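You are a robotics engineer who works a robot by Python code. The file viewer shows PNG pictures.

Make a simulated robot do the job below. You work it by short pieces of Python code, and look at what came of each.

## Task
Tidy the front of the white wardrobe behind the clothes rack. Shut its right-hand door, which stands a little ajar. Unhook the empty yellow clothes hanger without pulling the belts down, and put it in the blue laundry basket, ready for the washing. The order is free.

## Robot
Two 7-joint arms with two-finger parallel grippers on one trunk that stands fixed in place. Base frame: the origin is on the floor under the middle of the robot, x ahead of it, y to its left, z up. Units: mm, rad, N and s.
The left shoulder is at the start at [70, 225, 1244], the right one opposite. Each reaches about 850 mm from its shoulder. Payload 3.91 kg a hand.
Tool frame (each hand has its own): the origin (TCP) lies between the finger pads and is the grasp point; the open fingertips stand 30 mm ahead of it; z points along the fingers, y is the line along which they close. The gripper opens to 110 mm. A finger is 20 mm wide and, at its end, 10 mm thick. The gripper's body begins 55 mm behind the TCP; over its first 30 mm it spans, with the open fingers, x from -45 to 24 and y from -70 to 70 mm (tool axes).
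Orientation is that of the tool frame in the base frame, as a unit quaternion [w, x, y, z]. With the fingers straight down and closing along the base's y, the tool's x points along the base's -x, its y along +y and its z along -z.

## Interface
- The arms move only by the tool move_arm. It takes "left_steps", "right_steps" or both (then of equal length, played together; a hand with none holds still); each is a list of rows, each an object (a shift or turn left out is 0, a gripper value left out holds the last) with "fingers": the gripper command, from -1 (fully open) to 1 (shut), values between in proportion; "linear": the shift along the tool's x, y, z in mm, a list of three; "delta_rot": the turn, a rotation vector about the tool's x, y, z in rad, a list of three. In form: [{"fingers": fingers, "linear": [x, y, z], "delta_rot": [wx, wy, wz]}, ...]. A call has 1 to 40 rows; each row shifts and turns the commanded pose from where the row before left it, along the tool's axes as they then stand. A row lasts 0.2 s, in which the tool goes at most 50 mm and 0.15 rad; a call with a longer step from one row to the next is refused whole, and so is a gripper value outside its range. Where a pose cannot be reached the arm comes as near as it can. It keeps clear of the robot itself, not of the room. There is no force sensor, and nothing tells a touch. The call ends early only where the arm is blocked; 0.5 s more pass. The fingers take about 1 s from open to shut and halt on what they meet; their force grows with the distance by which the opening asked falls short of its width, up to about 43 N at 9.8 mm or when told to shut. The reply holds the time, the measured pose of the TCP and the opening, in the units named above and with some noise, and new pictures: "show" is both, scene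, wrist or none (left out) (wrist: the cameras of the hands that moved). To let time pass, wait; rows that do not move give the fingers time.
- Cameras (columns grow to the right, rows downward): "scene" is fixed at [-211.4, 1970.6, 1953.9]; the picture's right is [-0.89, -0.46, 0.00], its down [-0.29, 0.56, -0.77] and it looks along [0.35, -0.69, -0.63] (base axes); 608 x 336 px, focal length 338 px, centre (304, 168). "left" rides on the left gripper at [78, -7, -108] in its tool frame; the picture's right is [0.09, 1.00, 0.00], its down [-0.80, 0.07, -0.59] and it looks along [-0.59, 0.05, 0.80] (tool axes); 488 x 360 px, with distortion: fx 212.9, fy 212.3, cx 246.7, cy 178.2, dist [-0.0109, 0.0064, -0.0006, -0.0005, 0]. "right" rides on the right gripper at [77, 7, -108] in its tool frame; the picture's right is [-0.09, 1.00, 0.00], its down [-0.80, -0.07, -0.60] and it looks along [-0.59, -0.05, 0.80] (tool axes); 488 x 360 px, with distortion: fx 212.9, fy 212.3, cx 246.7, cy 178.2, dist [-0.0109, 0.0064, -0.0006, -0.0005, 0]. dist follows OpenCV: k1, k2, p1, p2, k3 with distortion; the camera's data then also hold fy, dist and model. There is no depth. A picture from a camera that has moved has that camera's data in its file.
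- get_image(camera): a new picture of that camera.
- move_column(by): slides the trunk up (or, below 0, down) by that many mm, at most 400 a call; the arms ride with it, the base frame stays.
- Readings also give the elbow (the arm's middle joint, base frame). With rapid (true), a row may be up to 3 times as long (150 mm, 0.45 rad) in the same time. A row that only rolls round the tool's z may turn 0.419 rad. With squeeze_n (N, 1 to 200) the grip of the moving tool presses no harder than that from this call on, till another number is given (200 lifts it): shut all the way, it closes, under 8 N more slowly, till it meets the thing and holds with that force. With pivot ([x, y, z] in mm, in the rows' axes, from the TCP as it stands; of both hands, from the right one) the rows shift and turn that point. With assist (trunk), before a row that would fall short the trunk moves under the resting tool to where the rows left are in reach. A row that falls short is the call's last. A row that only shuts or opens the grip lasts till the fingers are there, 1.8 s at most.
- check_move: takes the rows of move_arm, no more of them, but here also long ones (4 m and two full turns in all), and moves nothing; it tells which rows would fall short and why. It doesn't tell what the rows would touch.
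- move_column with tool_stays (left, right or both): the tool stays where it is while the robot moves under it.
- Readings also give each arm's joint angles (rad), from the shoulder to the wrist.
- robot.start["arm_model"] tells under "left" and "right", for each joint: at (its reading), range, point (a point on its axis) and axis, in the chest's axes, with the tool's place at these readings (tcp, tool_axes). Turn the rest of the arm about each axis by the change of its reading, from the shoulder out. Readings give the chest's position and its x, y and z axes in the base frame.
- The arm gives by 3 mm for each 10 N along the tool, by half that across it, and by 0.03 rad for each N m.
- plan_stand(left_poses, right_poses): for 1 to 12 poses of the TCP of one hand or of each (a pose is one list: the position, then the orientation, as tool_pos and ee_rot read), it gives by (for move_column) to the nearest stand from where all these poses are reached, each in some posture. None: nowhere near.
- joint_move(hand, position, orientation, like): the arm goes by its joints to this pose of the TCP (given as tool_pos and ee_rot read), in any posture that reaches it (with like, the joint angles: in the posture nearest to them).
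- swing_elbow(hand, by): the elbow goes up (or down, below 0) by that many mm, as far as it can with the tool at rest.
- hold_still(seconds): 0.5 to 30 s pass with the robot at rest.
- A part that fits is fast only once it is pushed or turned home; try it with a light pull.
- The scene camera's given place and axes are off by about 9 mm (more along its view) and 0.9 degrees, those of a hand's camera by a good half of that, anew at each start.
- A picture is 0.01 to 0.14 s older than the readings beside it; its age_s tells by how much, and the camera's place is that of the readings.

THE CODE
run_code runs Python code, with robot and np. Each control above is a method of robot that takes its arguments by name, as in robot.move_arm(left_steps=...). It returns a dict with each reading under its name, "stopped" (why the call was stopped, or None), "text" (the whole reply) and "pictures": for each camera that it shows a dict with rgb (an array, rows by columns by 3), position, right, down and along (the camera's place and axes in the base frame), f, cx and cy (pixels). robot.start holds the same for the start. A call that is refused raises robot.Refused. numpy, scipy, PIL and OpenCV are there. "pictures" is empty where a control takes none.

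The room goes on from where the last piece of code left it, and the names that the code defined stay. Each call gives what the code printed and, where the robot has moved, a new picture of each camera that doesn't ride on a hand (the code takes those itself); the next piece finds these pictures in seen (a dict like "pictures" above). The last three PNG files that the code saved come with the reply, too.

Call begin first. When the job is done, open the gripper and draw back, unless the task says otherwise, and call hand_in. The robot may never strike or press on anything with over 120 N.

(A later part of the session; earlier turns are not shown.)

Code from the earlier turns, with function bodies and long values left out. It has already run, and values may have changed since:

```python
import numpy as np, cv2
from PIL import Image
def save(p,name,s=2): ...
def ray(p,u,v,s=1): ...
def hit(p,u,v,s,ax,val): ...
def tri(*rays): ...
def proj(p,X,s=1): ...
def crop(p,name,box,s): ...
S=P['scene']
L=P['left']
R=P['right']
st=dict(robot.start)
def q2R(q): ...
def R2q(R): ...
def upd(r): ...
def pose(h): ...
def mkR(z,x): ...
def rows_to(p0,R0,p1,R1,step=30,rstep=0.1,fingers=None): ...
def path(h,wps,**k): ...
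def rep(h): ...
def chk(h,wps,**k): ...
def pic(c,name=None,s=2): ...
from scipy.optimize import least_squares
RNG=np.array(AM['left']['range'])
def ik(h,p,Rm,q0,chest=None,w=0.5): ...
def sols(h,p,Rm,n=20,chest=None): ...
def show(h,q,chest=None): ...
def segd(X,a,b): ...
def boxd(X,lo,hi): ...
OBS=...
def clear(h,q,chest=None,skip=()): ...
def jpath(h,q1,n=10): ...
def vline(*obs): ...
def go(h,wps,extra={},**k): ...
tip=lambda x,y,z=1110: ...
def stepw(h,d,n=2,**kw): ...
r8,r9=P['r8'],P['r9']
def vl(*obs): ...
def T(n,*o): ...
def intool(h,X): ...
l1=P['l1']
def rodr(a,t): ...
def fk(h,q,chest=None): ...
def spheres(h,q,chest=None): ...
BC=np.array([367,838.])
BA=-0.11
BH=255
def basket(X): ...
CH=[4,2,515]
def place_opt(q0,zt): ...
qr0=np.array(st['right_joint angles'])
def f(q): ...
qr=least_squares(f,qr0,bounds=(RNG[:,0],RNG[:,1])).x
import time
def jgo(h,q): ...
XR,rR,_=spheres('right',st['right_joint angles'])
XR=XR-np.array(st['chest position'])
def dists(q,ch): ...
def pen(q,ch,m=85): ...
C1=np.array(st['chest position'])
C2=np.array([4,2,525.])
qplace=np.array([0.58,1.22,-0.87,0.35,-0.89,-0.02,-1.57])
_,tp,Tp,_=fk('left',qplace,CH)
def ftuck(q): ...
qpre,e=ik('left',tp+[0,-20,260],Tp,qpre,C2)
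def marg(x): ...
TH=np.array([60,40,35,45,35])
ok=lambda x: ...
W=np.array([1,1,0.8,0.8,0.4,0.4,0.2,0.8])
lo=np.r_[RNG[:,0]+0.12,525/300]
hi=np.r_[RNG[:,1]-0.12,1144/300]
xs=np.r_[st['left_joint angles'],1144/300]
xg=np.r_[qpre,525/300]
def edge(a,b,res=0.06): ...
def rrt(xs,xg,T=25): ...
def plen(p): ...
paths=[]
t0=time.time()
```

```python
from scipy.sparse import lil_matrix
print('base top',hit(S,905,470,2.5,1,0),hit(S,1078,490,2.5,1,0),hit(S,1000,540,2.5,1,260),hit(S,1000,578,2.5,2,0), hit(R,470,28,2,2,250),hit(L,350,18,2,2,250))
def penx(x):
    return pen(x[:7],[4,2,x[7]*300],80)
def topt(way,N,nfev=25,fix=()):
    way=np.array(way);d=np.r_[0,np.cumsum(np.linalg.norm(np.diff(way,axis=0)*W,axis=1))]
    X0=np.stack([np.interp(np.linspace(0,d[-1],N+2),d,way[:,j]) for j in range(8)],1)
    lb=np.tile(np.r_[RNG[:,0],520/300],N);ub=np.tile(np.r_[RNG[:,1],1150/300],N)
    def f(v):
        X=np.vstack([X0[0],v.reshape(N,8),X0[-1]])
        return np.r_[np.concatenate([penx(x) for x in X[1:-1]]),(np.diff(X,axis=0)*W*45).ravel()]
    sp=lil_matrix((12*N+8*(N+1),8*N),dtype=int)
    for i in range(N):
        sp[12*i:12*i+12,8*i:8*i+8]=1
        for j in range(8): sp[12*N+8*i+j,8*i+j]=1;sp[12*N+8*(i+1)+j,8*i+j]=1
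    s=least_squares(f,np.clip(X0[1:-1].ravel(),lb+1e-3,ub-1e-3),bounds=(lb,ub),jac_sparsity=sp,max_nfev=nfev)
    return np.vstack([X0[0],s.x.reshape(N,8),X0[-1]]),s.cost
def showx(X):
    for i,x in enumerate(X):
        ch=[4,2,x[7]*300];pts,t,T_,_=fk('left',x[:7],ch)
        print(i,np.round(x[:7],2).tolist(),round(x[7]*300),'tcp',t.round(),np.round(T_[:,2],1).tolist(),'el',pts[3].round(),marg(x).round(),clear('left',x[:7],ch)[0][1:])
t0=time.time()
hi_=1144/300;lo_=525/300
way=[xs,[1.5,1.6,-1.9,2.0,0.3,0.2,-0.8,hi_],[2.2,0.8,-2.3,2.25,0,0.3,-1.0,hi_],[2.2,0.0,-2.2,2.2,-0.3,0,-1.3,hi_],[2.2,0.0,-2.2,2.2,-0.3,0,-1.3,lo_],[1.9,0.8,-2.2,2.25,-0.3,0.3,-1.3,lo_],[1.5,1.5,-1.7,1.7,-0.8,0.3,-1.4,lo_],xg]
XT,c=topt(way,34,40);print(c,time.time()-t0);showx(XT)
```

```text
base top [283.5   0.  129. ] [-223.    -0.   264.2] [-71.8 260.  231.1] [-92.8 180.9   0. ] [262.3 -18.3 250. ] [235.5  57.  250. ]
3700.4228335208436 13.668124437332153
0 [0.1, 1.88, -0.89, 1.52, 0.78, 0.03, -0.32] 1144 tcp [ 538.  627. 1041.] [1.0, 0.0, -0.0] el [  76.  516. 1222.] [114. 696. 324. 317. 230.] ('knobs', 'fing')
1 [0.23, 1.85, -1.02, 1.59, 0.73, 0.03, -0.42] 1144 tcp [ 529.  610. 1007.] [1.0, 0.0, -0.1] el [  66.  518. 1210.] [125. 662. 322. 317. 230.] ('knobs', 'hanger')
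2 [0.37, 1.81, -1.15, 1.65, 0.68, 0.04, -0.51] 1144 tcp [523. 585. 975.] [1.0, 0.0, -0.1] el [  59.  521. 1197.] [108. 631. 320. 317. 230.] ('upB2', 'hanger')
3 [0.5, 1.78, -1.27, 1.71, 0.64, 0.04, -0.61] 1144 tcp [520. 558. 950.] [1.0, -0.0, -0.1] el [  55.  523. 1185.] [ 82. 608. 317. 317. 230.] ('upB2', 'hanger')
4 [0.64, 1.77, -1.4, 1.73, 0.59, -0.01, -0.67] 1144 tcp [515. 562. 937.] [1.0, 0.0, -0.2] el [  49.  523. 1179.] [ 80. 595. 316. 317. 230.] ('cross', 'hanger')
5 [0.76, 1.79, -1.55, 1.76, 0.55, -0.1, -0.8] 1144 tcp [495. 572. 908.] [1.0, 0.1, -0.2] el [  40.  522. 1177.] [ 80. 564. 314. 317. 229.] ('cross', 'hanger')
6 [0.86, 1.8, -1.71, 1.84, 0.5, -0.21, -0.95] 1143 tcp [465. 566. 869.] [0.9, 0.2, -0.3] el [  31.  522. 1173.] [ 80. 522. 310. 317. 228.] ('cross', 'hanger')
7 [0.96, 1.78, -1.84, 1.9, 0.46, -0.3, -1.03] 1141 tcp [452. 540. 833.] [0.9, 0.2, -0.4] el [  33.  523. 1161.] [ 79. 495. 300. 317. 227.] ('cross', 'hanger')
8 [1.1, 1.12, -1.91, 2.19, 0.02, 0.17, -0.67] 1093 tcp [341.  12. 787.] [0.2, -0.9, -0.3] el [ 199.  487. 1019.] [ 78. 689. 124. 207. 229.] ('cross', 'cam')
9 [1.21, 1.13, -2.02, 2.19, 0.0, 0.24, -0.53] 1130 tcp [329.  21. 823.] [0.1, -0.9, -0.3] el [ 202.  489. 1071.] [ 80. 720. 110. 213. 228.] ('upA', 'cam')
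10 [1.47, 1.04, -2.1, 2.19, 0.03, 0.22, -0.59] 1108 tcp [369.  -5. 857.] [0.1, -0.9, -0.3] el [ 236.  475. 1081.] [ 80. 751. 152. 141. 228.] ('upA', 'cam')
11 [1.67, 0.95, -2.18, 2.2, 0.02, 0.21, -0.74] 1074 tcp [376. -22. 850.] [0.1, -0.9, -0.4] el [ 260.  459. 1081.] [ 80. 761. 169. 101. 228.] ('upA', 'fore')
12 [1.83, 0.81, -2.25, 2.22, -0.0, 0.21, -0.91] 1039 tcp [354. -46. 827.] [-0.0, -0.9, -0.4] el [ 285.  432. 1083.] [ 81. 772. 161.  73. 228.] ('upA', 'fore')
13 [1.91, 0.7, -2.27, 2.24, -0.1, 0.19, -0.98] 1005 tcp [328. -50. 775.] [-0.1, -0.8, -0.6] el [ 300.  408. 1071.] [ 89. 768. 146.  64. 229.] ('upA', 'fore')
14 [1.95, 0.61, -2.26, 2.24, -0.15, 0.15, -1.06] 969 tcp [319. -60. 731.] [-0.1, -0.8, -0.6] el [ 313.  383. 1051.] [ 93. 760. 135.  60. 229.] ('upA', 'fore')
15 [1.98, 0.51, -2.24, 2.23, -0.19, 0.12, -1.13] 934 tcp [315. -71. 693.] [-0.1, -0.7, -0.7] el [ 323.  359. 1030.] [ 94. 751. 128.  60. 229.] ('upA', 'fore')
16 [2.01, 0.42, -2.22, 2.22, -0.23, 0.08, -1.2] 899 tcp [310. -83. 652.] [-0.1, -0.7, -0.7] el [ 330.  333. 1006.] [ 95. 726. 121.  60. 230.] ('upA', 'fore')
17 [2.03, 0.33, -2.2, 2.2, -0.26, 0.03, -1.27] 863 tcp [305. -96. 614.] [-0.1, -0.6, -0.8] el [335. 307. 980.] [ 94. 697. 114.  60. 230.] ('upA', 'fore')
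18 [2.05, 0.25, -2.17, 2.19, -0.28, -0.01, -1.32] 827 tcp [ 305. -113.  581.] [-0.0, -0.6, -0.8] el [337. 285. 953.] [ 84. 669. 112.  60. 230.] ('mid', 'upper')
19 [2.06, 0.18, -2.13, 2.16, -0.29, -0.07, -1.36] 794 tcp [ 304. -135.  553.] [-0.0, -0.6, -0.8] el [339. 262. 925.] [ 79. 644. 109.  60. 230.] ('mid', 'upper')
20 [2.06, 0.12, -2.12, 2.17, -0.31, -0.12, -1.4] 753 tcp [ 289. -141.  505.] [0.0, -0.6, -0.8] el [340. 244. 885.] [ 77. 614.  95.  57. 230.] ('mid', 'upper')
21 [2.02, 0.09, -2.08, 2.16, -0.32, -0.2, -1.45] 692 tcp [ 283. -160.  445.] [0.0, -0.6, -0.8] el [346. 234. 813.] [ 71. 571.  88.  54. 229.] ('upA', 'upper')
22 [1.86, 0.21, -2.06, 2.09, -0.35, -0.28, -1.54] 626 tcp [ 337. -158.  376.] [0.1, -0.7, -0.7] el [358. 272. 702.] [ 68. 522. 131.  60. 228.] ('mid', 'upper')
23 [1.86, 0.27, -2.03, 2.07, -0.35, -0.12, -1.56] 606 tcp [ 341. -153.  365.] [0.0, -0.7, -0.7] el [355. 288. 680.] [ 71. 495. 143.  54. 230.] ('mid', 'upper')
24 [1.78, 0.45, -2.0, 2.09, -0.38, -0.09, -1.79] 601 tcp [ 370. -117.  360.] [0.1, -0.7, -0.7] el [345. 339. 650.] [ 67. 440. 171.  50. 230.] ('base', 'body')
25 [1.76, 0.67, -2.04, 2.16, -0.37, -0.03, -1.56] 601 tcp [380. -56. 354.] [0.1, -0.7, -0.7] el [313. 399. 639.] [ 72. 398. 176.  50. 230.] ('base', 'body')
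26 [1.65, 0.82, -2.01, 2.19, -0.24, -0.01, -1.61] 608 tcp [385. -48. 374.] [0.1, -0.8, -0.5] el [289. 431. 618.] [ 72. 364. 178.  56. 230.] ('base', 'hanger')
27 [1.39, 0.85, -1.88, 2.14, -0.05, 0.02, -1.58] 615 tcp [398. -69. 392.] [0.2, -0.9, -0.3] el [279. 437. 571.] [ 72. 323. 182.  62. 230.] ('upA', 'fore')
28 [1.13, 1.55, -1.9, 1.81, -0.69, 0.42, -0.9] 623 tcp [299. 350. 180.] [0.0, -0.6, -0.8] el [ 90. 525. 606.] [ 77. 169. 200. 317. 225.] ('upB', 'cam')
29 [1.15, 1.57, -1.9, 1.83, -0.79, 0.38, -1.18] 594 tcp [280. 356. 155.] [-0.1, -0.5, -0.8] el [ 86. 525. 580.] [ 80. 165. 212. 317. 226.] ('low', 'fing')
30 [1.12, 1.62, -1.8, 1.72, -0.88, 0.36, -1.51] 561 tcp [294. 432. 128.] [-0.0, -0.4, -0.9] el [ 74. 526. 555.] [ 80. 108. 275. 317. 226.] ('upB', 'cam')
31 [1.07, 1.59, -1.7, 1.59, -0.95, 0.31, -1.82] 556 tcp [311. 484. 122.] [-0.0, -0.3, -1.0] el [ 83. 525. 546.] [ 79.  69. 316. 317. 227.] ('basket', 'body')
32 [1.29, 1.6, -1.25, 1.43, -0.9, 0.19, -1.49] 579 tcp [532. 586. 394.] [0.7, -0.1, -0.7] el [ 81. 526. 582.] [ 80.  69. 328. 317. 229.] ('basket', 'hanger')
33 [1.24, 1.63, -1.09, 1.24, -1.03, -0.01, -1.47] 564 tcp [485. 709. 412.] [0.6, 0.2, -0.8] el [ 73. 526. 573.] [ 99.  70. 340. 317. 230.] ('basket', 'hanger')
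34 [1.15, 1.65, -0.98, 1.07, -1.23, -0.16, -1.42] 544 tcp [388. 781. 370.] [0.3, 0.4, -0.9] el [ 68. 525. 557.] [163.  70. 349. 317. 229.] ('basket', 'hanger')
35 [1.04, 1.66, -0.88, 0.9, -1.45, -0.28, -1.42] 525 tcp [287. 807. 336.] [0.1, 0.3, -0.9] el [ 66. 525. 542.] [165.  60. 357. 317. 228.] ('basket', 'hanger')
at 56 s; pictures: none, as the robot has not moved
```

```python
def track(x0,goals,stepmm=35):
    X=[np.array(x0)]
    for (pt,cz,zdir,extra) in goals:
        x=X[-1];pts,t0_,T0,_=fk('left',x[:7],[4,2,x[7]*300]);c0=x[7]*300;z0=T0[:,2]
        n=int(max(np.linalg.norm(np.array(pt)-t0_),abs(cz-c0))/stepmm)+1
        for s in np.linspace(0,1,n+1)[1:]:
            tt=t0_+(np.array(pt)-t0_)*s;c=c0+(cz-c0)*s;zz=z0+(np.array(zdir)-z0)*s;zz=zz/np.linalg.norm(zz);qp=X[-1][:7]
            def f(q):
                pts,t,T_,_=fk('left',q,[4,2,c])
                return np.r_[pen(q,[4,2,c],80),(t-tt)*[0.4,1,0.4],60*(T_[:,2]-zz),90*(q-qp)*W[:7],0 if extra is None else 0.15*max(0,pts[3][1]-extra)]
            q=least_squares(f,np.clip(qp,RNG[:,0]+.01,RNG[:,1]-.01),bounds=(RNG[:,0],RNG[:,1]),max_nfev=15).x
            X.append(np.r_[q,c/300])
    return np.array(X)
D=[0,0,-1]
xs2=xs.copy()
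t0=time.time()
XA=track(xs2,[([330,620,950],1144,D,None),([270,420,930],1144,D,None),([270,100,930],1144,D,None),([290,0,930],1144,D,230)],45)
print(time.time()-t0);showx(XA)
XB=track(xg,[([280,560,390],525,D,None),([270,400,390],525,D,None),([290,100,400],525,D,None),([290,0,400],525,D,230)],45)
showx(XB)
```

```text
1.9732024669647217
0 [0.1, 1.88, -0.89, 1.52, 0.78, 0.03, -0.32] 1144 tcp [ 538.  627. 1041.] [1.0, 0.0, -0.0] el [  76.  516. 1222.] [114. 696. 324. 317. 230.] ('knobs', 'fing')
1 [0.09, 1.94, -0.95, 1.54, 0.77, 0.09, -0.32] 1144 tcp [ 519.  627. 1018.] [1.0, 0.0, -0.1] el [  74.  511. 1237.] [127. 672. 321. 317. 229.] ('knobs', 'hanger')
2 [0.08, 2.04, -1.02, 1.58, 0.69, 0.23, -0.32] 1144 tcp [489. 627. 996.] [0.9, -0.1, -0.3] el [  71.  500. 1266.] [138. 648. 314. 317. 228.] ('knobs', 'hanger')
3 [0.08, 2.18, -1.06, 1.62, 0.52, 0.42, -0.32] 1144 tcp [448. 626. 978.] [0.8, -0.1, -0.6] el [  68.  482. 1301.] [157. 637. 300. 317. 224.] ('knobs', 'hanger')
4 [0.06, 2.29, -1.04, 1.66, 0.28, 0.6, -0.32] 1144 tcp [403. 625. 966.] [0.6, -0.1, -0.8] el [  69.  462. 1330.] [185. 636. 283. 317. 218.] ('knobs', 'hanger')
5 [0.03, 2.37, -0.99, 1.69, 0.03, 0.7, -0.32] 1144 tcp [360. 623. 957.] [0.4, -0.1, -0.9] el [  76.  445. 1349.] [192. 636. 267. 317. 213.] ('mid', 'hanger')
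6 [-0.02, 2.42, -0.94, 1.72, -0.2, 0.75, -0.32] 1144 tcp [322. 621. 946.] [0.2, -0.1, -1.0] el [  87.  436. 1357.] [187. 636. 257. 317. 211.] ('mid', 'hanger')
7 [-0.01, 2.42, -0.91, 1.79, -0.24, 0.79, -0.32] 1144 tcp [317. 583. 936.] [0.2, -0.2, -1.0] el [  85.  435. 1358.] [159. 615. 253. 317. 209.] ('mid', 'hanger')
8 [0.02, 2.42, -0.87, 1.88, -0.33, 0.79, -0.32] 1144 tcp [310. 543. 928.] [0.1, -0.2, -1.0] el [  80.  434. 1360.] [134. 603. 246. 317. 209.] ('mid', 'hanger')
9 [0.05, 2.42, -0.81, 1.98, -0.44, 0.75, -0.32] 1144 tcp [301. 503. 922.] [0.0, -0.2, -1.0] el [  74.  433. 1361.] [116. 601. 238. 317. 211.] ('mid', 'hanger')
10 [0.09, 2.42, -0.73, 2.1, -0.56, 0.69, -0.32] 1144 tcp [291. 463. 919.] [-0.0, -0.2, -1.0] el [  66.  433. 1361.] [106. 606. 229. 317. 213.] ('mid', 'fing')
11 [0.12, 2.42, -0.65, 2.23, -0.65, 0.63, -0.32] 1144 tcp [280. 423. 918.] [-0.1, -0.2, -1.0] el [  60.  432. 1362.] [ 87. 615. 214. 317. 216.] ('mid', 'fing')
12 [0.13, 2.42, -0.61, 2.3, -0.62, 0.63, -0.32] 1144 tcp [280. 384. 917.] [-0.1, -0.3, -1.0] el [  59.  433. 1361.] [ 82. 614. 183. 317. 216.] ('mid', 'fing')
13 [0.14, 2.41, -0.53, 2.37, -0.59, 0.64, -0.31] 1144 tcp [283. 345. 924.] [-0.1, -0.3, -1.0] el [  58.  432. 1362.] [ 79. 624. 156. 317. 201.] ('mid', 'hanger')
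14 [0.11, 2.4, -0.4, 2.38, -0.59, 0.71, -0.2] 1144 tcp [292. 309. 940.] [-0.1, -0.3, -0.9] el [  65.  434. 1360.] [ 78. 645. 132. 317. 178.] ('mid', 'hanger')
15 [0.05, 2.39, -0.25, 2.39, -0.57, 0.78, 0.16] 1144 tcp [296. 270. 952.] [-0.2, -0.4, -0.9] el [  80.  435. 1359.] [ 79. 676. 104. 280. 161.] ('mid', 'hanger')
16 [-0.07, 2.37, -0.11, 2.4, -0.48, 0.77, 0.37] 1144 tcp [301. 229. 951.] [-0.2, -0.4, -0.9] el [ 106.  435. 1356.] [ 79. 691.  99. 246. 168.] ('mid', 'hanger')
17 [-0.21, 2.41, 0.04, 2.4, -0.39, 0.75, 0.51] 1144 tcp [304. 189. 948.] [-0.2, -0.4, -0.9] el [ 137.  425. 1359.] [ 79. 706. 101. 211. 182.] ('upA', 'cam')
18 [-0.34, 2.42, 0.22, 2.4, -0.35, 0.71, 0.83] 1144 tcp [303. 149. 946.] [-0.2, -0.4, -0.9] el [ 165.  419. 1353.] [ 79. 739. 106. 180. 202.] ('upA', 'cam')
19 [-0.46, 2.43, 0.41, 2.4, -0.35, 0.65, 1.0] 1144 tcp [303. 108. 950.] [-0.2, -0.5, -0.9] el [ 190.  415. 1344.] [ 79. 767.  99. 146. 211.] ('upA', 'cam')
20 [-0.54, 2.44, 0.51, 2.38, -0.31, 0.61, 1.06] 1144 tcp [309.  77. 957.] [-0.2, -0.5, -0.8] el [ 205.  412. 1337.] [ 80. 787. 102. 120. 219.] ('upA', 'cam')
21 [-0.64, 2.45, 0.66, 2.38, -0.34, 0.51, 1.06] 1144 tcp [308.  44. 959.] [-0.2, -0.5, -0.8] el [ 225.  408. 1326.] [ 93. 800. 109.  97. 222.] ('upA', 'cam')
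22 [-0.77, 2.46, 0.82, 2.38, -0.38, 0.4, 1.06] 1144 tcp [306.  12. 959.] [-0.1, -0.6, -0.8] el [ 248.  404. 1309.] [114. 816. 109.  80. 225.] ('upA', 'cam')
0 [1.04, 1.66, -0.88, 0.9, -1.45, -0.28, -1.42] 525 tcp [287. 807. 336.] [0.1, 0.3, -0.9] el [ 66. 525. 542.] [165.  60. 357. 317. 228.] ('basket', 'hanger')
1 [0.99, 1.75, -0.96, 1.09, -1.34, -0.06, -1.87] 525 tcp [314. 775. 327.] [0.2, 0.3, -0.9] el [ 46. 523. 555.] [165.  68. 350. 317. 230.] ('basket', 'hanger')
2 [0.96, 1.87, -0.96, 1.3, -1.34, 0.09, -2.09] 525 tcp [309. 733. 344.] [0.2, 0.2, -1.0] el [ 17. 517. 576.] [157.  67. 338. 317. 230.] ('basket', 'hanger')
3 [0.92, 1.98, -0.95, 1.48, -1.33, 0.22, -2.28] 525 tcp [301. 689. 359.] [0.2, 0.1, -1.0] el [ -6. 506. 598.] [140.  67. 322. 317. 228.] ('basket', 'fing')
4 [0.88, 2.06, -0.93, 1.63, -1.33, 0.3, -2.47] 525 tcp [293. 646. 363.] [0.2, 0.1, -1.0] el [-20. 497. 615.] [125.  69. 308. 317. 226.] ('basket', 'hanger')
5 [0.85, 2.12, -0.9, 1.76, -1.33, 0.39, -2.48] 525 tcp [288. 604. 369.] [0.2, -0.0, -1.0] el [-29. 489. 630.] [111.  69. 294. 317. 224.] ('basket', 'hanger')
6 [0.82, 2.17, -0.86, 1.87, -1.32, 0.48, -2.48] 525 tcp [285. 562. 375.] [0.2, -0.1, -1.0] el [-35. 482. 641.] [ 99.  78. 282. 317. 221.] ('basket', 'hanger')
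7 [0.82, 2.18, -0.83, 1.97, -1.32, 0.53, -2.48] 525 tcp [285. 523. 374.] [0.1, -0.1, -1.0] el [-36. 480. 644.] [ 97.  90. 275. 317. 218.] ('basket', 'hanger')
8 [0.82, 2.2, -0.79, 2.08, -1.32, 0.57, -2.37] 525 tcp [282. 484. 376.] [0.1, -0.2, -1.0] el [-39. 477. 648.] [ 80. 119. 265. 317. 217.] ('upB', 'hanger')
9 [0.82, 2.21, -0.73, 2.21, -1.32, 0.6, -2.05] 525 tcp [274. 444. 378.] [0.1, -0.2, -1.0] el [-42. 473. 651.] [ 79. 165. 244. 317. 217.] ('upB', 'hanger')
10 [0.82, 2.21, -0.65, 2.33, -1.32, 0.63, -1.77] 525 tcp [267. 403. 381.] [0.1, -0.2, -1.0] el [-43. 472. 653.] [ 79. 192. 214. 317. 217.] ('upB', 'hanger')
11 [0.82, 2.17, -0.61, 2.37, -1.28, 0.73, -1.53] 525 tcp [268. 363. 383.] [0.0, -0.3, -1.0] el [-35. 479. 647.] [ 79. 212. 188. 317. 210.] ('upB', 'hanger')
12 [0.8, 2.1, -0.56, 2.38, -1.23, 0.82, -1.38] 525 tcp [276. 322. 389.] [-0.0, -0.4, -0.9] el [-19. 490. 636.] [ 79. 252. 170. 302. 185.] ('upB', 'hanger')
13 [0.76, 1.99, -0.5, 2.39, -1.17, 0.84, -1.38] 525 tcp [290. 281. 394.] [-0.0, -0.5, -0.9] el [  5. 503. 619.] [ 90. 311. 157. 255. 183.] ('upB', 'hanger')
14 [0.73, 1.87, -0.44, 2.4, -1.13, 0.86, -1.17] 525 tcp [297. 241. 399.] [-0.1, -0.6, -0.8] el [ 31. 514. 597.] [ 79. 330. 146. 217. 164.] ('base', 'hanger')
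15 [0.72, 1.74, -0.39, 2.41, -1.11, 0.88, -0.47] 525 tcp [298. 203. 410.] [-0.1, -0.7, -0.8] el [ 56. 522. 570.] [ 74. 297.  88. 201. 119.] ('upA', 'cam')
16 [0.74, 1.59, -0.34, 2.42, -1.07, 0.82, 0.09] 525 tcp [312. 165. 430.] [-0.1, -0.7, -0.7] el [ 84. 525. 538.] [ 69. 262.  93. 182. 125.] ('upA', 'cam')
17 [0.79, 1.45, -0.32, 2.44, -1.05, 0.77, 0.11] 525 tcp [313. 127. 453.] [-0.1, -0.8, -0.6] el [114. 522. 508.] [ 51. 234.  92. 132. 134.] ('upA', 'cam')
18 [0.83, 1.35, -0.31, 2.44, -1.04, 0.83, 0.13] 525 tcp [296. 104. 477.] [-0.1, -0.8, -0.6] el [137. 516. 490.] [ 56. 220.  74. 106. 121.] ('upA', 'cam')
19 [0.89, 1.12, -0.45, 2.4, -1.17, 0.65, -0.57] 525 tcp [305.  69. 450.] [-0.2, -0.8, -0.6] el [190. 491. 451.] [ 73. 203.  97.  63. 167.] ('upA', 'cam')
20 [0.98, 1.01, -0.54, 2.39, -1.23, 0.57, -0.58] 525 tcp [304.  48. 446.] [-0.2, -0.8, -0.6] el [221. 473. 445.] [ 73. 209. 100.  53. 183.] ('base', 'hanger')
21 [1.19, 0.78, -0.7, 2.39, -1.33, 0.57, -0.87] 525 tcp [263.   8. 449.] [-0.3, -0.7, -0.7] el [283. 426. 456.] [ 76. 245.  86.  52. 190.] ('base', 'hanger')
at 56 s; pictures: none, as the robot has not moved
```

```python
def jtrack(x0,goals):
    # goals: (q1,q2,chest,tcp or None,n); q1,q2 prescribed, the rest optimised
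    X=[np.array(x0)]
    for (a,b,cz,pt,n) in goals:
        x=X[-1];pts,t0_,T0,_=fk('left',x[:7],[4,2,x[7]*300]);c0=x[7]*300;z0=T0[:,2];a0,b0=x[:2]
        for s in np.linspace(0,1,n+1)[1:]:
            tt=t0_+(np.array(pt)-t0_)*s;c=c0+(cz-c0)*s;zz=z0+(np.array(D)-z0)*s;zz=zz/np.linalg.norm(zz);qp=X[-1][:7]
            def f(q):
                pts,t,T_,_=fk('left',q,[4,2,c])
                return np.r_[pen(q,[4,2,c],80),(t-tt)*[0.25,0.5,0.25],40*(T_[:,2]-zz),70*(q-qp)*W[:7],150*(q[0]-a0-(a-a0)*s),150*(q[1]-b0-(b-b0)*s)]
            q=least_squares(f,np.clip(qp,RNG[:,0]+.01,RNG[:,1]-.01),bounds=(RNG[:,0],RNG[:,1]),max_nfev=20).x
            X.append(np.r_[q,c/300])
    return np.array(X)
XA=jtrack(xs,[(1.6,1.75,1144,[330,600,950],8),(1.8,1.55,1144,[270,380,940],6),(2.0,1.0,1144,[280,150,950],6),(2.15,0.1,1144,[270,-50,980],7)])
showx(XA)
XB=jtrack(xg,[(1.5,1.7,525,[290,560,380],6),(1.7,1.5,525,[270,380,390],5),(1.9,1.0,525,[280,150,400],6),(2.15,0.1,525,[270,-50,400],7)])
showx(XB)
```

```text
3, 0.2, -0.32] 1144 tcp [ 523.  623. 1007.] [1.0, -0.0, -0.2] el [  49.  517. 1213.] [117. 657. 325. 317. 228.] ('knobs', 'hanger')
3 [0.61, 1.87, -1.2, 1.56, 0.3, 0.33, -0.32] 1144 tcp [510. 621. 983.] [0.9, -0.1, -0.3] el [  35.  517. 1207.] [117. 625. 325. 317. 226.] ('knobs', 'hanger')
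4 [0.8, 1.88, -1.24, 1.55, -0.08, 0.46, -0.32] 1144 tcp [490. 619. 960.] [0.8, -0.1, -0.5] el [  23.  517. 1198.] [122. 588. 326. 317. 223.] ('upB2', 'hanger')
5 [1.0, 1.86, -1.21, 1.54, -0.64, 0.45, -0.33] 1144 tcp [455. 614. 945.] [0.7, -0.1, -0.7] el [  18.  518. 1187.] [123. 572. 327. 317. 223.] ('upB2', 'hanger')
6 [1.18, 1.82, -1.17, 1.54, -1.15, 0.3, -0.33] 1144 tcp [407. 609. 946.] [0.5, -0.1, -0.9] el [  21.  520. 1173.] [138. 594. 327. 317. 227.] ('upB2', 'hanger')
7 [1.36, 1.8, -1.26, 1.56, -1.32, 0.18, -0.33] 1144 tcp [387. 606. 942.] [0.4, -0.1, -0.9] el [  23.  522. 1160.] [148. 605. 326. 317. 229.] ('upB2', 'hanger')
8 [1.53, 1.79, -1.45, 1.58, -1.33, 0.1, -0.33] 1144 tcp [382. 604. 922.] [0.3, -0.0, -0.9] el [  23.  522. 1148.] [141. 590. 326. 317. 229.] ('mid', 'hanger')
9 [1.56, 1.77, -1.5, 1.64, -1.32, 0.13, -0.33] 1144 tcp [391. 569. 912.] [0.3, -0.1, -0.9] el [  29.  523. 1146.] [114. 579. 322. 317. 229.] ('mid', 'hanger')
10 [1.6, 1.75, -1.56, 1.71, -1.32, 0.14, -0.33] 1144 tcp [395. 532. 900.] [0.3, -0.1, -1.0] el [  37.  524. 1143.] [ 87. 570. 317. 317. 229.] ('mid', 'hanger')
11 [1.64, 1.73, -1.61, 1.76, -1.33, 0.2, -0.24] 1144 tcp [396. 497. 897.] [0.3, -0.2, -0.9] el [  42.  524. 1141.] [ 79. 567. 313. 317. 228.] ('mid', 'hanger')
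12 [1.68, 1.73, -1.66, 1.76, -1.34, 0.31, 0.14] 1144 tcp [392. 470. 899.] [0.2, -0.3, -0.9] el [  44.  525. 1139.] [ 76. 582. 313. 317. 227.] ('upB2', 'body')
13 [1.72, 1.73, -1.68, 1.76, -1.35, 0.43, 0.2] 1144 tcp [389. 451. 909.] [0.2, -0.4, -0.9] el [  43.  524. 1137.] [ 71. 598. 313. 317. 224.] ('upB2', 'body')
14 [1.75, 1.73, -1.7, 1.75, -1.36, 0.55, 0.14] 1144 tcp [386. 434. 922.] [0.2, -0.5, -0.8] el [  42.  524. 1136.] [ 66. 608. 303. 317. 219.] ('upB2', 'body')
15 [1.76, 1.74, -1.71, 1.71, -1.34, 0.64, 0.12] 1144 tcp [392. 434. 936.] [0.2, -0.6, -0.8] el [  41.  524. 1135.] [ 69. 616. 308. 317. 216.] ('upB2', 'body')
16 [1.77, 1.72, -1.72, 1.7, -1.36, 0.71, 0.18] 1144 tcp [390. 423. 943.] [0.2, -0.7, -0.7] el [  46.  525. 1136.] [ 65. 630. 296. 317. 213.] ('upB2', 'body')
17 [1.77, 1.7, -1.75, 1.73, -1.37, 0.79, 0.39] 1144 tcp [379. 397. 941.] [0.1, -0.7, -0.7] el [  52.  525. 1136.] [ 56. 626. 252. 317. 209.] ('upB2', 'body')
18 [1.78, 1.7, -1.76, 1.76, -1.38, 0.84, 0.48] 1144 tcp [373. 379. 950.] [0.1, -0.8, -0.6] el [  53.  525. 1136.] [ 49. 639. 229. 317. 207.] ('upB2', 'body')
19 [1.9, 1.31, -1.93, 2.19, -1.32, 0.75, 1.79] 1144 tcp [294. 201. 928.] [-0.4, -0.5, -0.7] el [ 165.  510. 1168.] [ 78. 730.  51. 239. 123.] ('upA', 'wrist')
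20 [1.99, 1.04, -1.84, 2.34, -1.31, 0.52, 2.19] 1144 tcp [305. 155. 940.] [-0.2, -0.2, -0.9] el [ 226.  474. 1208.] [ 79. 772.  49. 183. 169.] ('upA', 'body')
21 [2.01, 0.93, -1.83, 2.34, -1.26, 0.51, 2.29] 1144 tcp [307. 127. 946.] [-0.2, -0.2, -0.9] el [ 249.  454. 1222.] [ 87. 792.  50. 158. 182.] ('upA', 'body')
22 [2.03, 0.8, -1.81, 2.33, -1.22, 0.5, 2.45] 1144 tcp [306.  98. 950.] [-0.2, -0.2, -1.0] el [ 272.  427. 1239.] [105. 815.  49. 134. 203.] ('upA', 'body')
23 [2.06, 0.67, -1.79, 2.32, -1.18, 0.48, 2.66] 1144 tcp [302.  68. 955.] [-0.2, -0.2, -1.0] el [ 292.  395. 1256.] [127. 840.  49. 107. 221.] ('upA', 'fore')
24 [2.08, 0.53, -1.77, 2.29, -1.16, 0.46, 2.85] 1144 tcp [297.  39. 959.] [-0.1, -0.1, -1.0] el [ 307.  361. 1271.] [120. 865.  49.  81. 222.] ('upB2', 'upper')
25 [2.1, 0.41, -1.75, 2.26, -1.15, 0.4, 2.85] 1144 tcp [302.  11. 960.] [-0.0, -0.1, -1.0] el [ 317.  326. 1284.] [118. 879.  48.  59. 224.] ('upB2', 'upper')
26 [2.13, 0.28, -1.73, 2.32, -1.16, 0.16, 2.85] 1144 tcp [304. -14. 954.] [0.2, -0.1, -1.0] el [ 321.  290. 1297.] [108. 878.  48.  59. 229.] ('upA', 'upper')
27 [2.15, 0.14, -1.7, 2.33, -1.19, 0.02, 2.85] 1144 tcp [301. -43. 957.] [0.3, -0.2, -0.9] el [ 322.  249. 1307.] [ 99. 894.  49.  59. 230.] ('upA', 'upper')
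0 [1.04, 1.66, -0.88, 0.9, -1.45, -0.28, -1.42] 525 tcp [287. 807. 336.] [0.1, 0.3, -0.9] el [ 66. 525. 542.] [165.  60. 357. 317. 228.] ('basket', 'hanger')
1 [1.09, 1.68, -1.0, 1.02, -1.33, -0.14, -1.79] 525 tcp [331. 785. 324.] [0.2, 0.3, -0.9] el [ 61. 525. 542.] [165.  69. 353. 317. 229.] ('basket', 'hanger')
2 [1.17, 1.71, -1.08, 1.16, -1.33, -0.08, -2.04] 525 tcp [352. 750. 326.] [0.2, 0.3, -0.9] el [ 51. 525. 543.] [165.  68. 347. 317. 230.] ('basket', 'hanger')
3 [1.25, 1.75, -1.1, 1.3, -1.33, -0.03, -2.24] 525 tcp [377. 710. 345.] [0.3, 0.2, -0.9] el [ 41. 524. 544.] [165.  68. 340. 317. 230.] ('basket', 'hanger')
4 [1.32, 1.77, -1.13, 1.44, -1.34, 0.05, -2.54] 525 tcp [397. 661. 360.] [0.4, 0.1, -0.9] el [ 32. 523. 544.] [141.  67. 332. 317. 230.] ('basket', 'fing')
5 [1.39, 1.79, -1.19, 1.58, -1.34, 0.06, -2.85] 525 tcp [407. 615. 359.] [0.4, 0.1, -0.9] el [ 27. 522. 540.] [101.  67. 324. 317. 230.] ('basket', 'hanger')
6 [1.46, 1.81, -1.24, 1.72, -1.34, 0.05, -2.85] 525 tcp [410. 577. 362.] [0.4, 0.0, -0.9] el [ 20. 521. 537.] [ 79.  66. 316. 317. 230.] ('basket', 'hanger')
7 [1.49, 1.82, -1.26, 1.75, -1.33, 0.04, -2.85] 525 tcp [408. 573. 363.] [0.4, 0.0, -0.9] el [ 14. 520. 535.] [ 76.  68. 315. 317. 230.] ('basket', 'hanger')
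8 [1.53, 1.84, -1.28, 1.78, -1.34, 0.06, -2.81] 525 tcp [402. 567. 364.] [0.4, 0.0, -0.9] el [  9. 519. 533.] [ 74.  66. 313. 317. 230.] ('basket', 'hanger')
9 [1.56, 1.9, -1.28, 1.81, -1.36, 0.19, -2.64] 525 tcp [386. 548. 374.] [0.5, -0.1, -0.9] el [ -8. 515. 532.] [ 71.  67. 310. 317. 228.] ('basket', 'hanger')
10 [1.55, 1.79, -1.7, 1.86, -1.36, 0.45, -1.58] 525 tcp [317. 430. 239.] [0.0, -0.5, -0.9] el [ 23. 522. 523.] [ 68. 112. 284. 317. 224.] ('upB', 'cam')
11 [1.65, 1.66, -1.84, 1.9, -1.35, 0.55, -0.38] 525 tcp [323. 360. 238.] [-0.1, -0.6, -0.8] el [ 64. 526. 519.] [ 76. 145. 185. 317. 220.] ('upB', 'cam')
12 [1.67, 1.6, -1.87, 1.96, -1.32, 0.55, -0.02] 525 tcp [325. 328. 240.] [-0.1, -0.6, -0.8] el [ 80. 526. 520.] [ 74. 169. 177. 317. 219.] ('upB', 'body')
13 [1.7, 1.6, -1.88, 1.98, -1.32, 0.57, 0.03] 525 tcp [326. 319. 247.] [-0.1, -0.6, -0.8] el [ 82. 526. 520.] [ 71. 177. 175. 317. 218.] ('base', 'hanger')
14 [1.74, 1.59, -1.9, 2.03, -1.3, 0.58, 0.35] 525 tcp [327. 300. 257.] [-0.2, -0.6, -0.8] el [ 86. 525. 521.] [ 73. 194. 175. 317. 218.] ('base', 'hanger')
15 [1.79, 1.47, -1.86, 2.13, -1.25, 0.36, 0.62] 525 tcp [360. 268. 265.] [-0.0, -0.4, -0.9] el [119. 522. 530.] [ 63. 241. 181. 292. 226.] ('upA', 'body')
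16 [1.81, 1.42, -1.89, 2.13, -1.28, 0.34, 0.73] 525 tcp [359. 264. 261.] [-0.1, -0.4, -0.9] el [134. 519. 534.] [ 57. 249. 175. 292. 226.] ('upA', 'body')
17 [1.85, 1.36, -1.93, 2.12, -1.3, 0.33, 0.81] 525 tcp [361. 263. 260.] [-0.1, -0.3, -0.9] el [150. 515. 541.] [ 52. 255. 173. 291. 226.] ('upA', 'body')
18 [1.87, 1.34, -2.0, 2.12, -1.33, 0.26, 0.9] 525 tcp [354. 279. 242.] [-0.1, -0.3, -1.0] el [155. 513. 542.] [ 65. 247. 171. 314. 228.] ('upA', 'body')
19 [1.88, 1.27, -2.04, 2.1, -1.34, 0.26, 0.94] 525 tcp [352. 275. 235.] [-0.2, -0.2, -1.0] el [174. 506. 548.] [ 59. 254. 168. 297. 228.] ('upA', 'body')
20 [1.89, 1.22, -2.08, 2.07, -1.34, 0.27, 0.96] 525 tcp [353. 275. 231.] [-0.2, -0.2, -1.0] el [187. 501. 554.] [ 55. 255. 168. 288. 228.] ('upA', 'body')
21 [1.93, 1.2, -2.11, 2.06, -1.33, 0.31, 0.96] 525 tcp [354. 274. 233.] [-0.2, -0.2, -1.0] el [190. 499. 558.] [ 54. 255. 168. 288. 227.] ('upA', 'body')
22 [1.99, 1.19, -2.18, 2.05, -1.32, 0.38, 0.94] 525 tcp [348. 272. 238.] [-0.3, -0.2, -0.9] el [192. 497. 566.] [ 55. 254. 165. 289. 225.] ('upA', 'body')
23 [2.0, 1.18, -2.2, 2.04, -1.31, 0.4, 0.93] 525 tcp [350. 271. 240.] [-0.3, -0.2, -0.9] el [193. 496. 568.] [ 53. 256. 166. 287. 225.] ('upA', 'body')
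24 [2.04, 1.16, -2.23, 2.04, -1.3, 0.43, 0.92] 525 tcp [348. 269. 243.] [-0.3, -0.2, -0.9] el [195. 494. 574.] [ 52. 257. 165. 286. 224.] ('upA', 'body')
at 56 s; pictures: none, as the robot has not moved
```

```python
def sweep(v):
    # v: q1a,q1b,q3a,q3b,q4,q5,q6,q7,q2end
    q1a,q1b,q3a,q3b,q4,q5,q6,q7,q2e=v;X=[]
    for c in (1170,540):
        for s in np.linspace(0,1,9):
            X.append([q1a+(q1b-q1a)*s,1.9+(q2e-1.9)*s,q3a+(q3b-q3a)*s,q4,q5,q6,q7,c/300])
    for c in np.linspace(1170,540,9)[1:-1]: X.append([q1b,q2e,q3b,q4,q5,q6,q7,c/300])
    return np.array(X)
def fs(v):
    X=sweep(v);o=[penx(x) for x in X]
    z=fk('left',X[4][:7])[2][:,2]
    return np.r_[np.concatenate(o),20*z[:2]]
out=[];t0=time.time()
for q7 in (-2.7,-1.5,0,1.2,2.4):
    s=least_squares(fs,[1.7,2.1,-1.8,-1.9,2.33,-1.25,0.4,q7,0.1],max_nfev=25);out.append(s.x)
    M=np.array([marg(x) for x in sweep(s.x)]);print(round(s.cost),np.round(s.x,2).tolist(),M.min(0),time.time()-t0)
```

```text
16887 [1.03, 2.31, -0.94, -1.62, 2.34, -1.33, 0.62, -2.81, 0.24] [ 31.9 258.1  30.   49.8 166.8] 5.513186693191528
23357 [1.5, 2.33, -1.53, -1.63, 2.34, -1.34, 0.68, -1.8, 0.23] [ 19.1 263.1  36.9  49.6 206.4] 10.344773530960083
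23907 [1.94, 2.54, -1.69, -2.14, 2.29, -1.34, 0.84, 0.17, -0.05] [ -4.2 262.5  55.7  52.9 130.6] 17.062992811203003
12215 [1.35, 2.44, -1.06, -1.82, 2.33, -1.33, 0.74, 0.59, 0.12] [ 21.1 263.6  37.7  55.9 161.1] 24.63099241256714
19633 [0.9, 2.66, -0.8, -2.0, 2.3, -1.33, 0.77, 2.82, 0.14] [  3.  258.   33.7  55.4 148.1] 30.78218698501587
at 56 s; pictures: none, as the robot has not moved
```

```python
def overlay(p,curves,name,s=2.5):
    im=np.array(Image.fromarray(p['rgb']).resize((int(p['rgb'].shape[1]*s),int(p['rgb'].shape[0]*s)),Image.LANCZOS))
    for C in curves:
        C=np.array(C,float)
        if len(C)==2:C=np.linspace(C[0],C[1],40)
        Cc=(C-p['position']);dep=Cc@p['along'];okk=(dep>30)&(np.linalg.norm(Cc,axis=1)<dep*2.2)
        uv=proj(p,C,s)
        for (u,v),k in zip(uv,okk):
            if k and abs(u)<5000 and abs(v)<5000:cv2.circle(im,(int(u),int(v)),2,(255,0,0),-1)
    Image.fromarray(im).save(name)
th=np.linspace(0,2*np.pi,60)
circ=lambda r,z:np.stack([r*np.cos(th),r*np.sin(th),0*th+z],1)
def rim(a,b,z,rr=80):
    o=[]
    for sx,sy,a0 in((1,1,0),(-1,1,np.pi/2),(-1,-1,np.pi),(1,-1,1.5*np.pi)):
        for t in np.linspace(a0,a0+np.pi/2,6):o.append([sx*(a-rr)+rr*np.cos(t),sy*(b-rr)+rr*np.sin(t)])
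    o=np.array(o+o[:1]);o=np.vstack([np.linspace(o[i],o[i+1],max(1,int(np.linalg.norm(o[i+1]-o[i])/20)),endpoint=False) for i in range(len(o)-1)])
    c,s=np.cos(BA),np.sin(BA);o=o@np.array([[c,s],[-s,c]])+BC
    return np.c_[o,np.full(len(o),z)]
cur=[circ(250,240),rim(265,175,BH),rim(215,125,5),[[-500,385,790],[500,385,790]],[[485,195,0],[500,245,1580]],[[490,445,0],[495,390,790]],[[495,390,790],[505,385,1580]],[[500,200,797],[500,420,797]]]
overlay(S,cur,'a.png');overlay(l1,cur,'b.png',2);overlay(R,cur,'c.png',2)
```

```text
at 56 s; pictures: a.png, b.png, c.png
```

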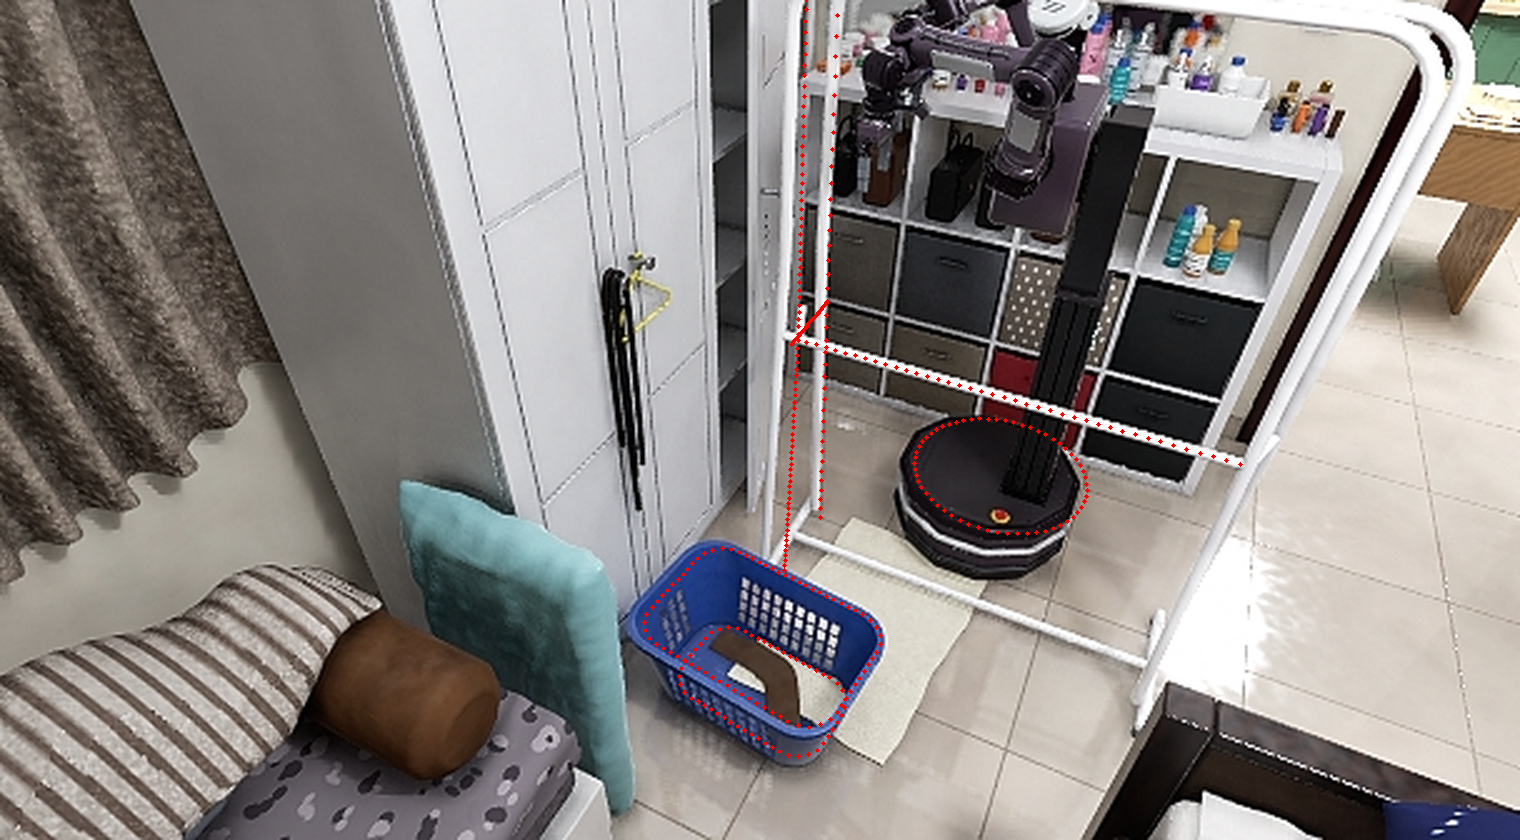

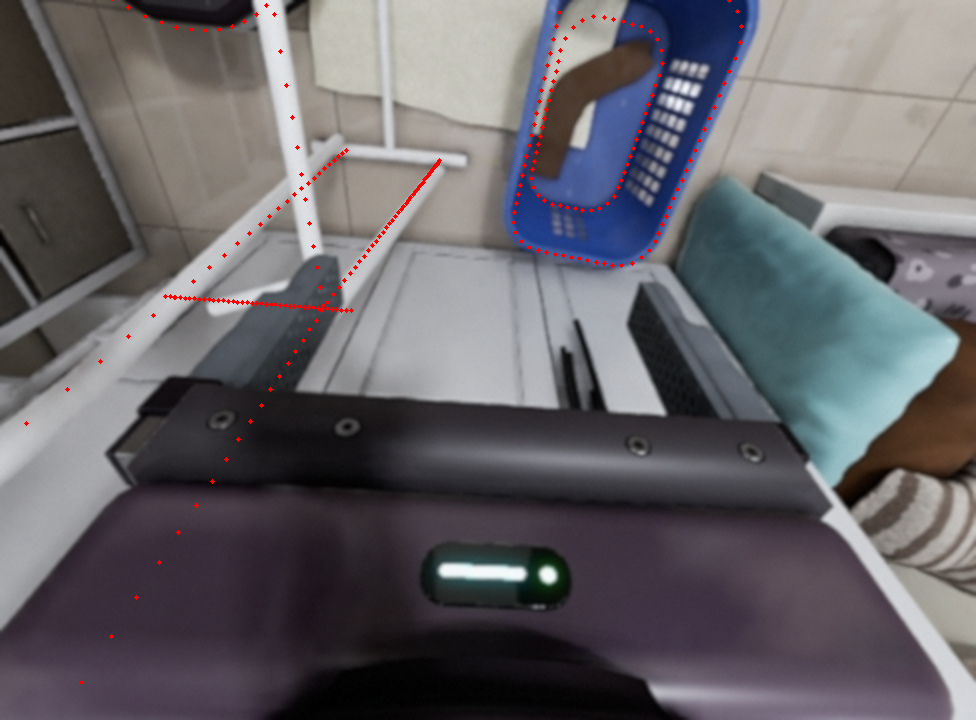

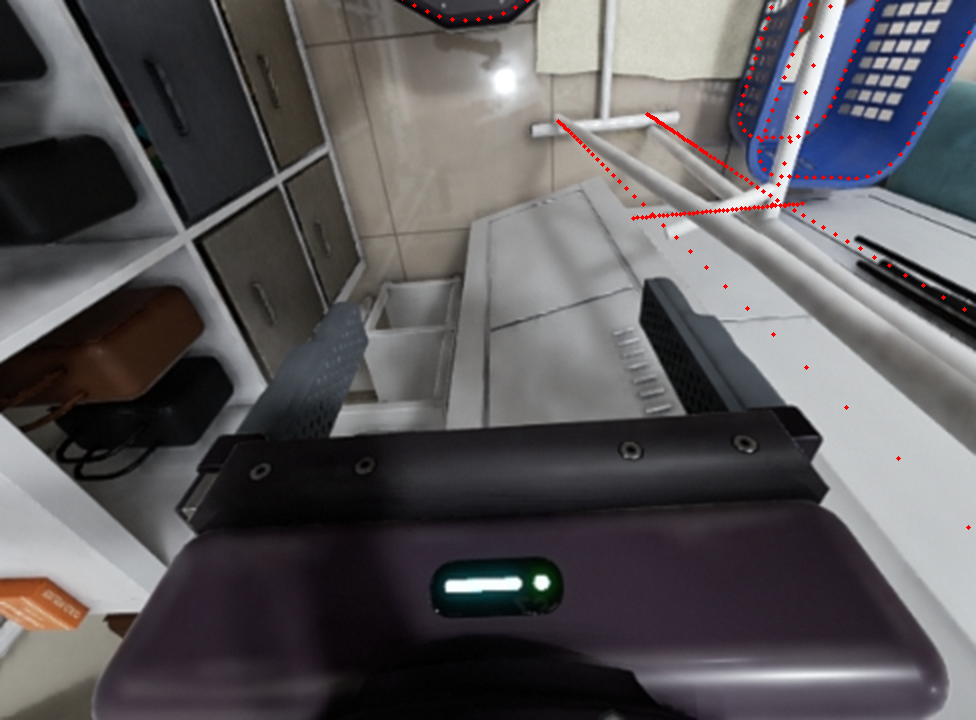

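```python
def fitline(obs,x0):
    rs=[(ray(p,u,v,s),w) for p,u,v,s,w in obs]
    def f(x,ret=False):
        a=np.array([x[0],x[1],0]);b=np.array([x[2],x[3],1500]);e=(b-a)/np.linalg.norm(b-a);o_=[];zs=[]
        for (o,d),w in rs:
            n=np.cross(d,e);n/=np.linalg.norm(n);o_.append((a-o)@n*w)
            zs.append(tri((o,d),(a,e))[0][2])
        return (np.array(o_),np.array(zs)) if ret else np.array(o_)
    s=least_squares(f,x0,loss='soft_l1',f_scale=5);print(s.x);print(*f(s.x,True),sep='\n');return s.x
A_=fitline([(S,816,505,2.5,.4),(S,820,330,2.5,.4),(S,838,5,2.5,.4),(L,427,126,2,.5),(L,408,220,2,1),(L,385,300,2,1),(L,352,385,2,1),(l1,337,141,2,.5),(l1,250,222,2,1),(l1,130,340,2,1),(l1,10,445,2,1),(R,560,121,2,.5),(R,700,212,2,1),(R,850,320,2,1),(R,970,405,2,1),(r9,20,372,2,1),(r9,150,480,2,1),(r8,30,550,2,1),(r8,140,610,2,1)],[470,200,470,240])
B_=fitline([(S,768,555,2.5,.4),(S,783,336,2.5,.4),(S,797,10,2.5,.4),(L,497,262,2,1),(L,490,330,2,1),(L,485,395,2,1),(l1,440,168,2,.5),(l1,380,250,2,1),(l1,345,305,2,1),(l1,310,385,2,1),(R,652,130,2,.5),(R,735,192,2,1),(r9,20,230,2,1),(r9,200,450,2,1),(r8,20,680,2,1)],[510,440,520,380])
M_=tri(ray(l1,315,262,2),ray(L,503,245,2),ray(R,775,200,2));print(M_)
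for p,u,v,s in((l1,268,5,2),(l1,310,245,2),(L,523,5,2),(L,505,230,2),(R,828,5,2),(R,780,180,2),(S,1000,397,2.5),(S,1240,461,2.5)):
    print([hit(p,u,v,s,2,z).round().tolist() for z in (770,800,830)])
```

```text
[470.3 178.7 482.5 300. ]
[ 13.4   9.5  -3.4  -0.9   7.4   3.4  -5.2  -4.4  -7.6  -3.4  -6.6  -0.1   6.4   3.    2.   -0.9  -3.3 -52.7 -49.4]
[  48.6  738.9 1533.   -79.   725.6  969.7 1108.5    5.4  613.8  920.  1050.5  101.7  873.8 1108.  1196.2 1107.6 1025.4 1068.2 1009.1]
[515.  441.6 533.3 340.2]
[12.2  4.8  4.2 -8.  -4.  -0.  -0.4 -1.9  3.1 20.9 -0.4  3.4 -1.5  1.  44.6]
[  45.8  793.9 1525.8  748.8  939.4 1053.6  -26.   559.1  741.1  896.1   85.3  659.6 1135.7  927.4  929.2]
(array([473.7, 383.2, 786.8]), array([27.5,  7.7, 20.6]))
[[212.0, 373.0, 770.0], [213.0, 385.0, 800.0], [213.0, 398.0, 830.0]]
[[431.0, 373.0, 770.0], [418.0, 385.0, 800.0], [405.0, 398.0, 830.0]]
[[217.0, 384.0, 770.0], [219.0, 382.0, 800.0], [221.0, 381.0, 830.0]]
[[465.0, 389.0, 770.0], [454.0, 387.0, 800.0], [444.0, 386.0, 830.0]]
[[293.0, 394.0, 770.0], [294.0, 376.0, 800.0], [294.0, 357.0, 830.0]]
[[475.0, 398.0, 770.0], [466.0, 380.0, 800.0], [457.0, 361.0, 830.0]]
[[-0.0, 359.0, 770.0], [-6.0, 400.0, 800.0], [-11.0, 441.0, 830.0]]
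[[-503.0, 347.0, 770.0], [-496.0, 388.0, 800.0], [-489.0, 429.0, 830.0]]
at 56 s; pictures: none, as the robot has not moved
```

```python
OBS['upA']=lambda X:segd(X,[470,179,0],[482,305,1560])-16
OBS['upB']=lambda X:segd(X,[513,442,0],[530,338,1560])-16
OBS.pop('upB2');
OBS['cross']=lambda X:segd(X,[485,385,795],[533,250,790])-16
OBS['mid']=lambda X:segd(X,[-500,385,798],[510,385,798])-16
OBS['topA']=lambda X:segd(X,[-500,305,1590],[480,305,1590])-16
OBS['topB']=lambda X:segd(X,[-500,340,1600],[480,340,1600])-16
OBS['base']=lambda X:np.hypot(np.maximum(np.hypot(X[:,0],X[:,1])-270,0),np.maximum(X[:,2]-255,0))
def feat(x):
    ch=[4,2,x[7]*300];X,r,d,db,ds,dr,dh=dists(x[:7],ch);q=x[:7]
    g=lambda a:np.linalg.norm(np.maximum(0,a))
    m=lambda a,t:max(0,t-a.min())
    p=np.r_[m(d[:10],80),m(d[10:40],80),m(d[40:49],80),m(d[49:],80),m(db,70),m(ds,50),m(dr,60),m(dh,50),300*np.maximum(0,0.12-np.minimum(q-RNG[:,0],RNG[:,1]-q))]
    return p,np.r_[X[9],X[20],X[48]]
def topt(way,N,nfev=25,ws=25,wc=0.3):
    way=np.array(way);Fw=np.array([feat(x)[1] for x in way])
    d=np.r_[0,np.cumsum(np.hypot(np.linalg.norm(np.diff(way,axis=0)*W,axis=1)*ws,np.linalg.norm(np.diff(Fw,axis=0),axis=1)*wc))]
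    X0=np.stack([np.interp(np.linspace(0,d[-1],N+2),d,way[:,j]) for j in range(8)],1)
    lb=np.tile(np.r_[RNG[:,0],520/300],N);ub=np.tile(np.r_[RNG[:,1],1200/300],N)
    def f(v):
        X=np.vstack([X0[0],v.reshape(N,8),X0[-1]]);F=[feat(x) for x in X]
        Cc=np.diff(np.array([a[1] for a in F]),axis=0)
        return np.r_[np.concatenate([a[0] for a in F[1:-1]]),np.c_[np.diff(X,axis=0)*W*ws,Cc*wc,np.maximum(0,np.linalg.norm(Cc.reshape(-1,3,3),axis=2)-75)*3].ravel()]
    sp=lil_matrix((15*N+20*(N+1),8*N),dtype=int)
    for i in range(N):
        sp[15*i:15*i+15,8*i:8*i+8]=1;sp[15*N+20*i:15*N+20*i+40,8*i:8*i+8]=1
    s=least_squares(f,np.clip(X0[1:-1].ravel(),lb+1e-3,ub-1e-3),bounds=(lb,ub),jac_sparsity=sp,max_nfev=nfev)
    return np.vstack([X0[0],s.x.reshape(N,8),X0[-1]]),s.cost
def dense(X,n=5):
    return np.array([marg(a+(b-a)*s) for a,b in zip(X,X[1:]) for s in np.linspace(0,1,n,endpoint=False)])
RES={}
for k in (0,3):
    Xs=sweep(out[k]);xs_=xs.copy()
    a=Xs[0].copy();a[3]=1.8;b=Xs[9].copy();b[3]=1.7;b[7]=560/300
    way=[xs,a]+list(Xs[:9])+list(Xs[18:])+list(Xs[9:18][::-1])+[b,xg]
    t0=time.time();X,c=topt(way,50,30);RES[k]=X;print(k,c,dense(X).min(0),time.time()-t0)
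```

```text
0 10366.94256764671 [ 37.2  62.4  45.5  56.9 143.6] 33.609583377838135
3 9784.449429510854 [ 67.4  45.6  46.6  57.2 139.6] 29.762436151504517
at 56 s; pictures: none, as the robot has not moved
```

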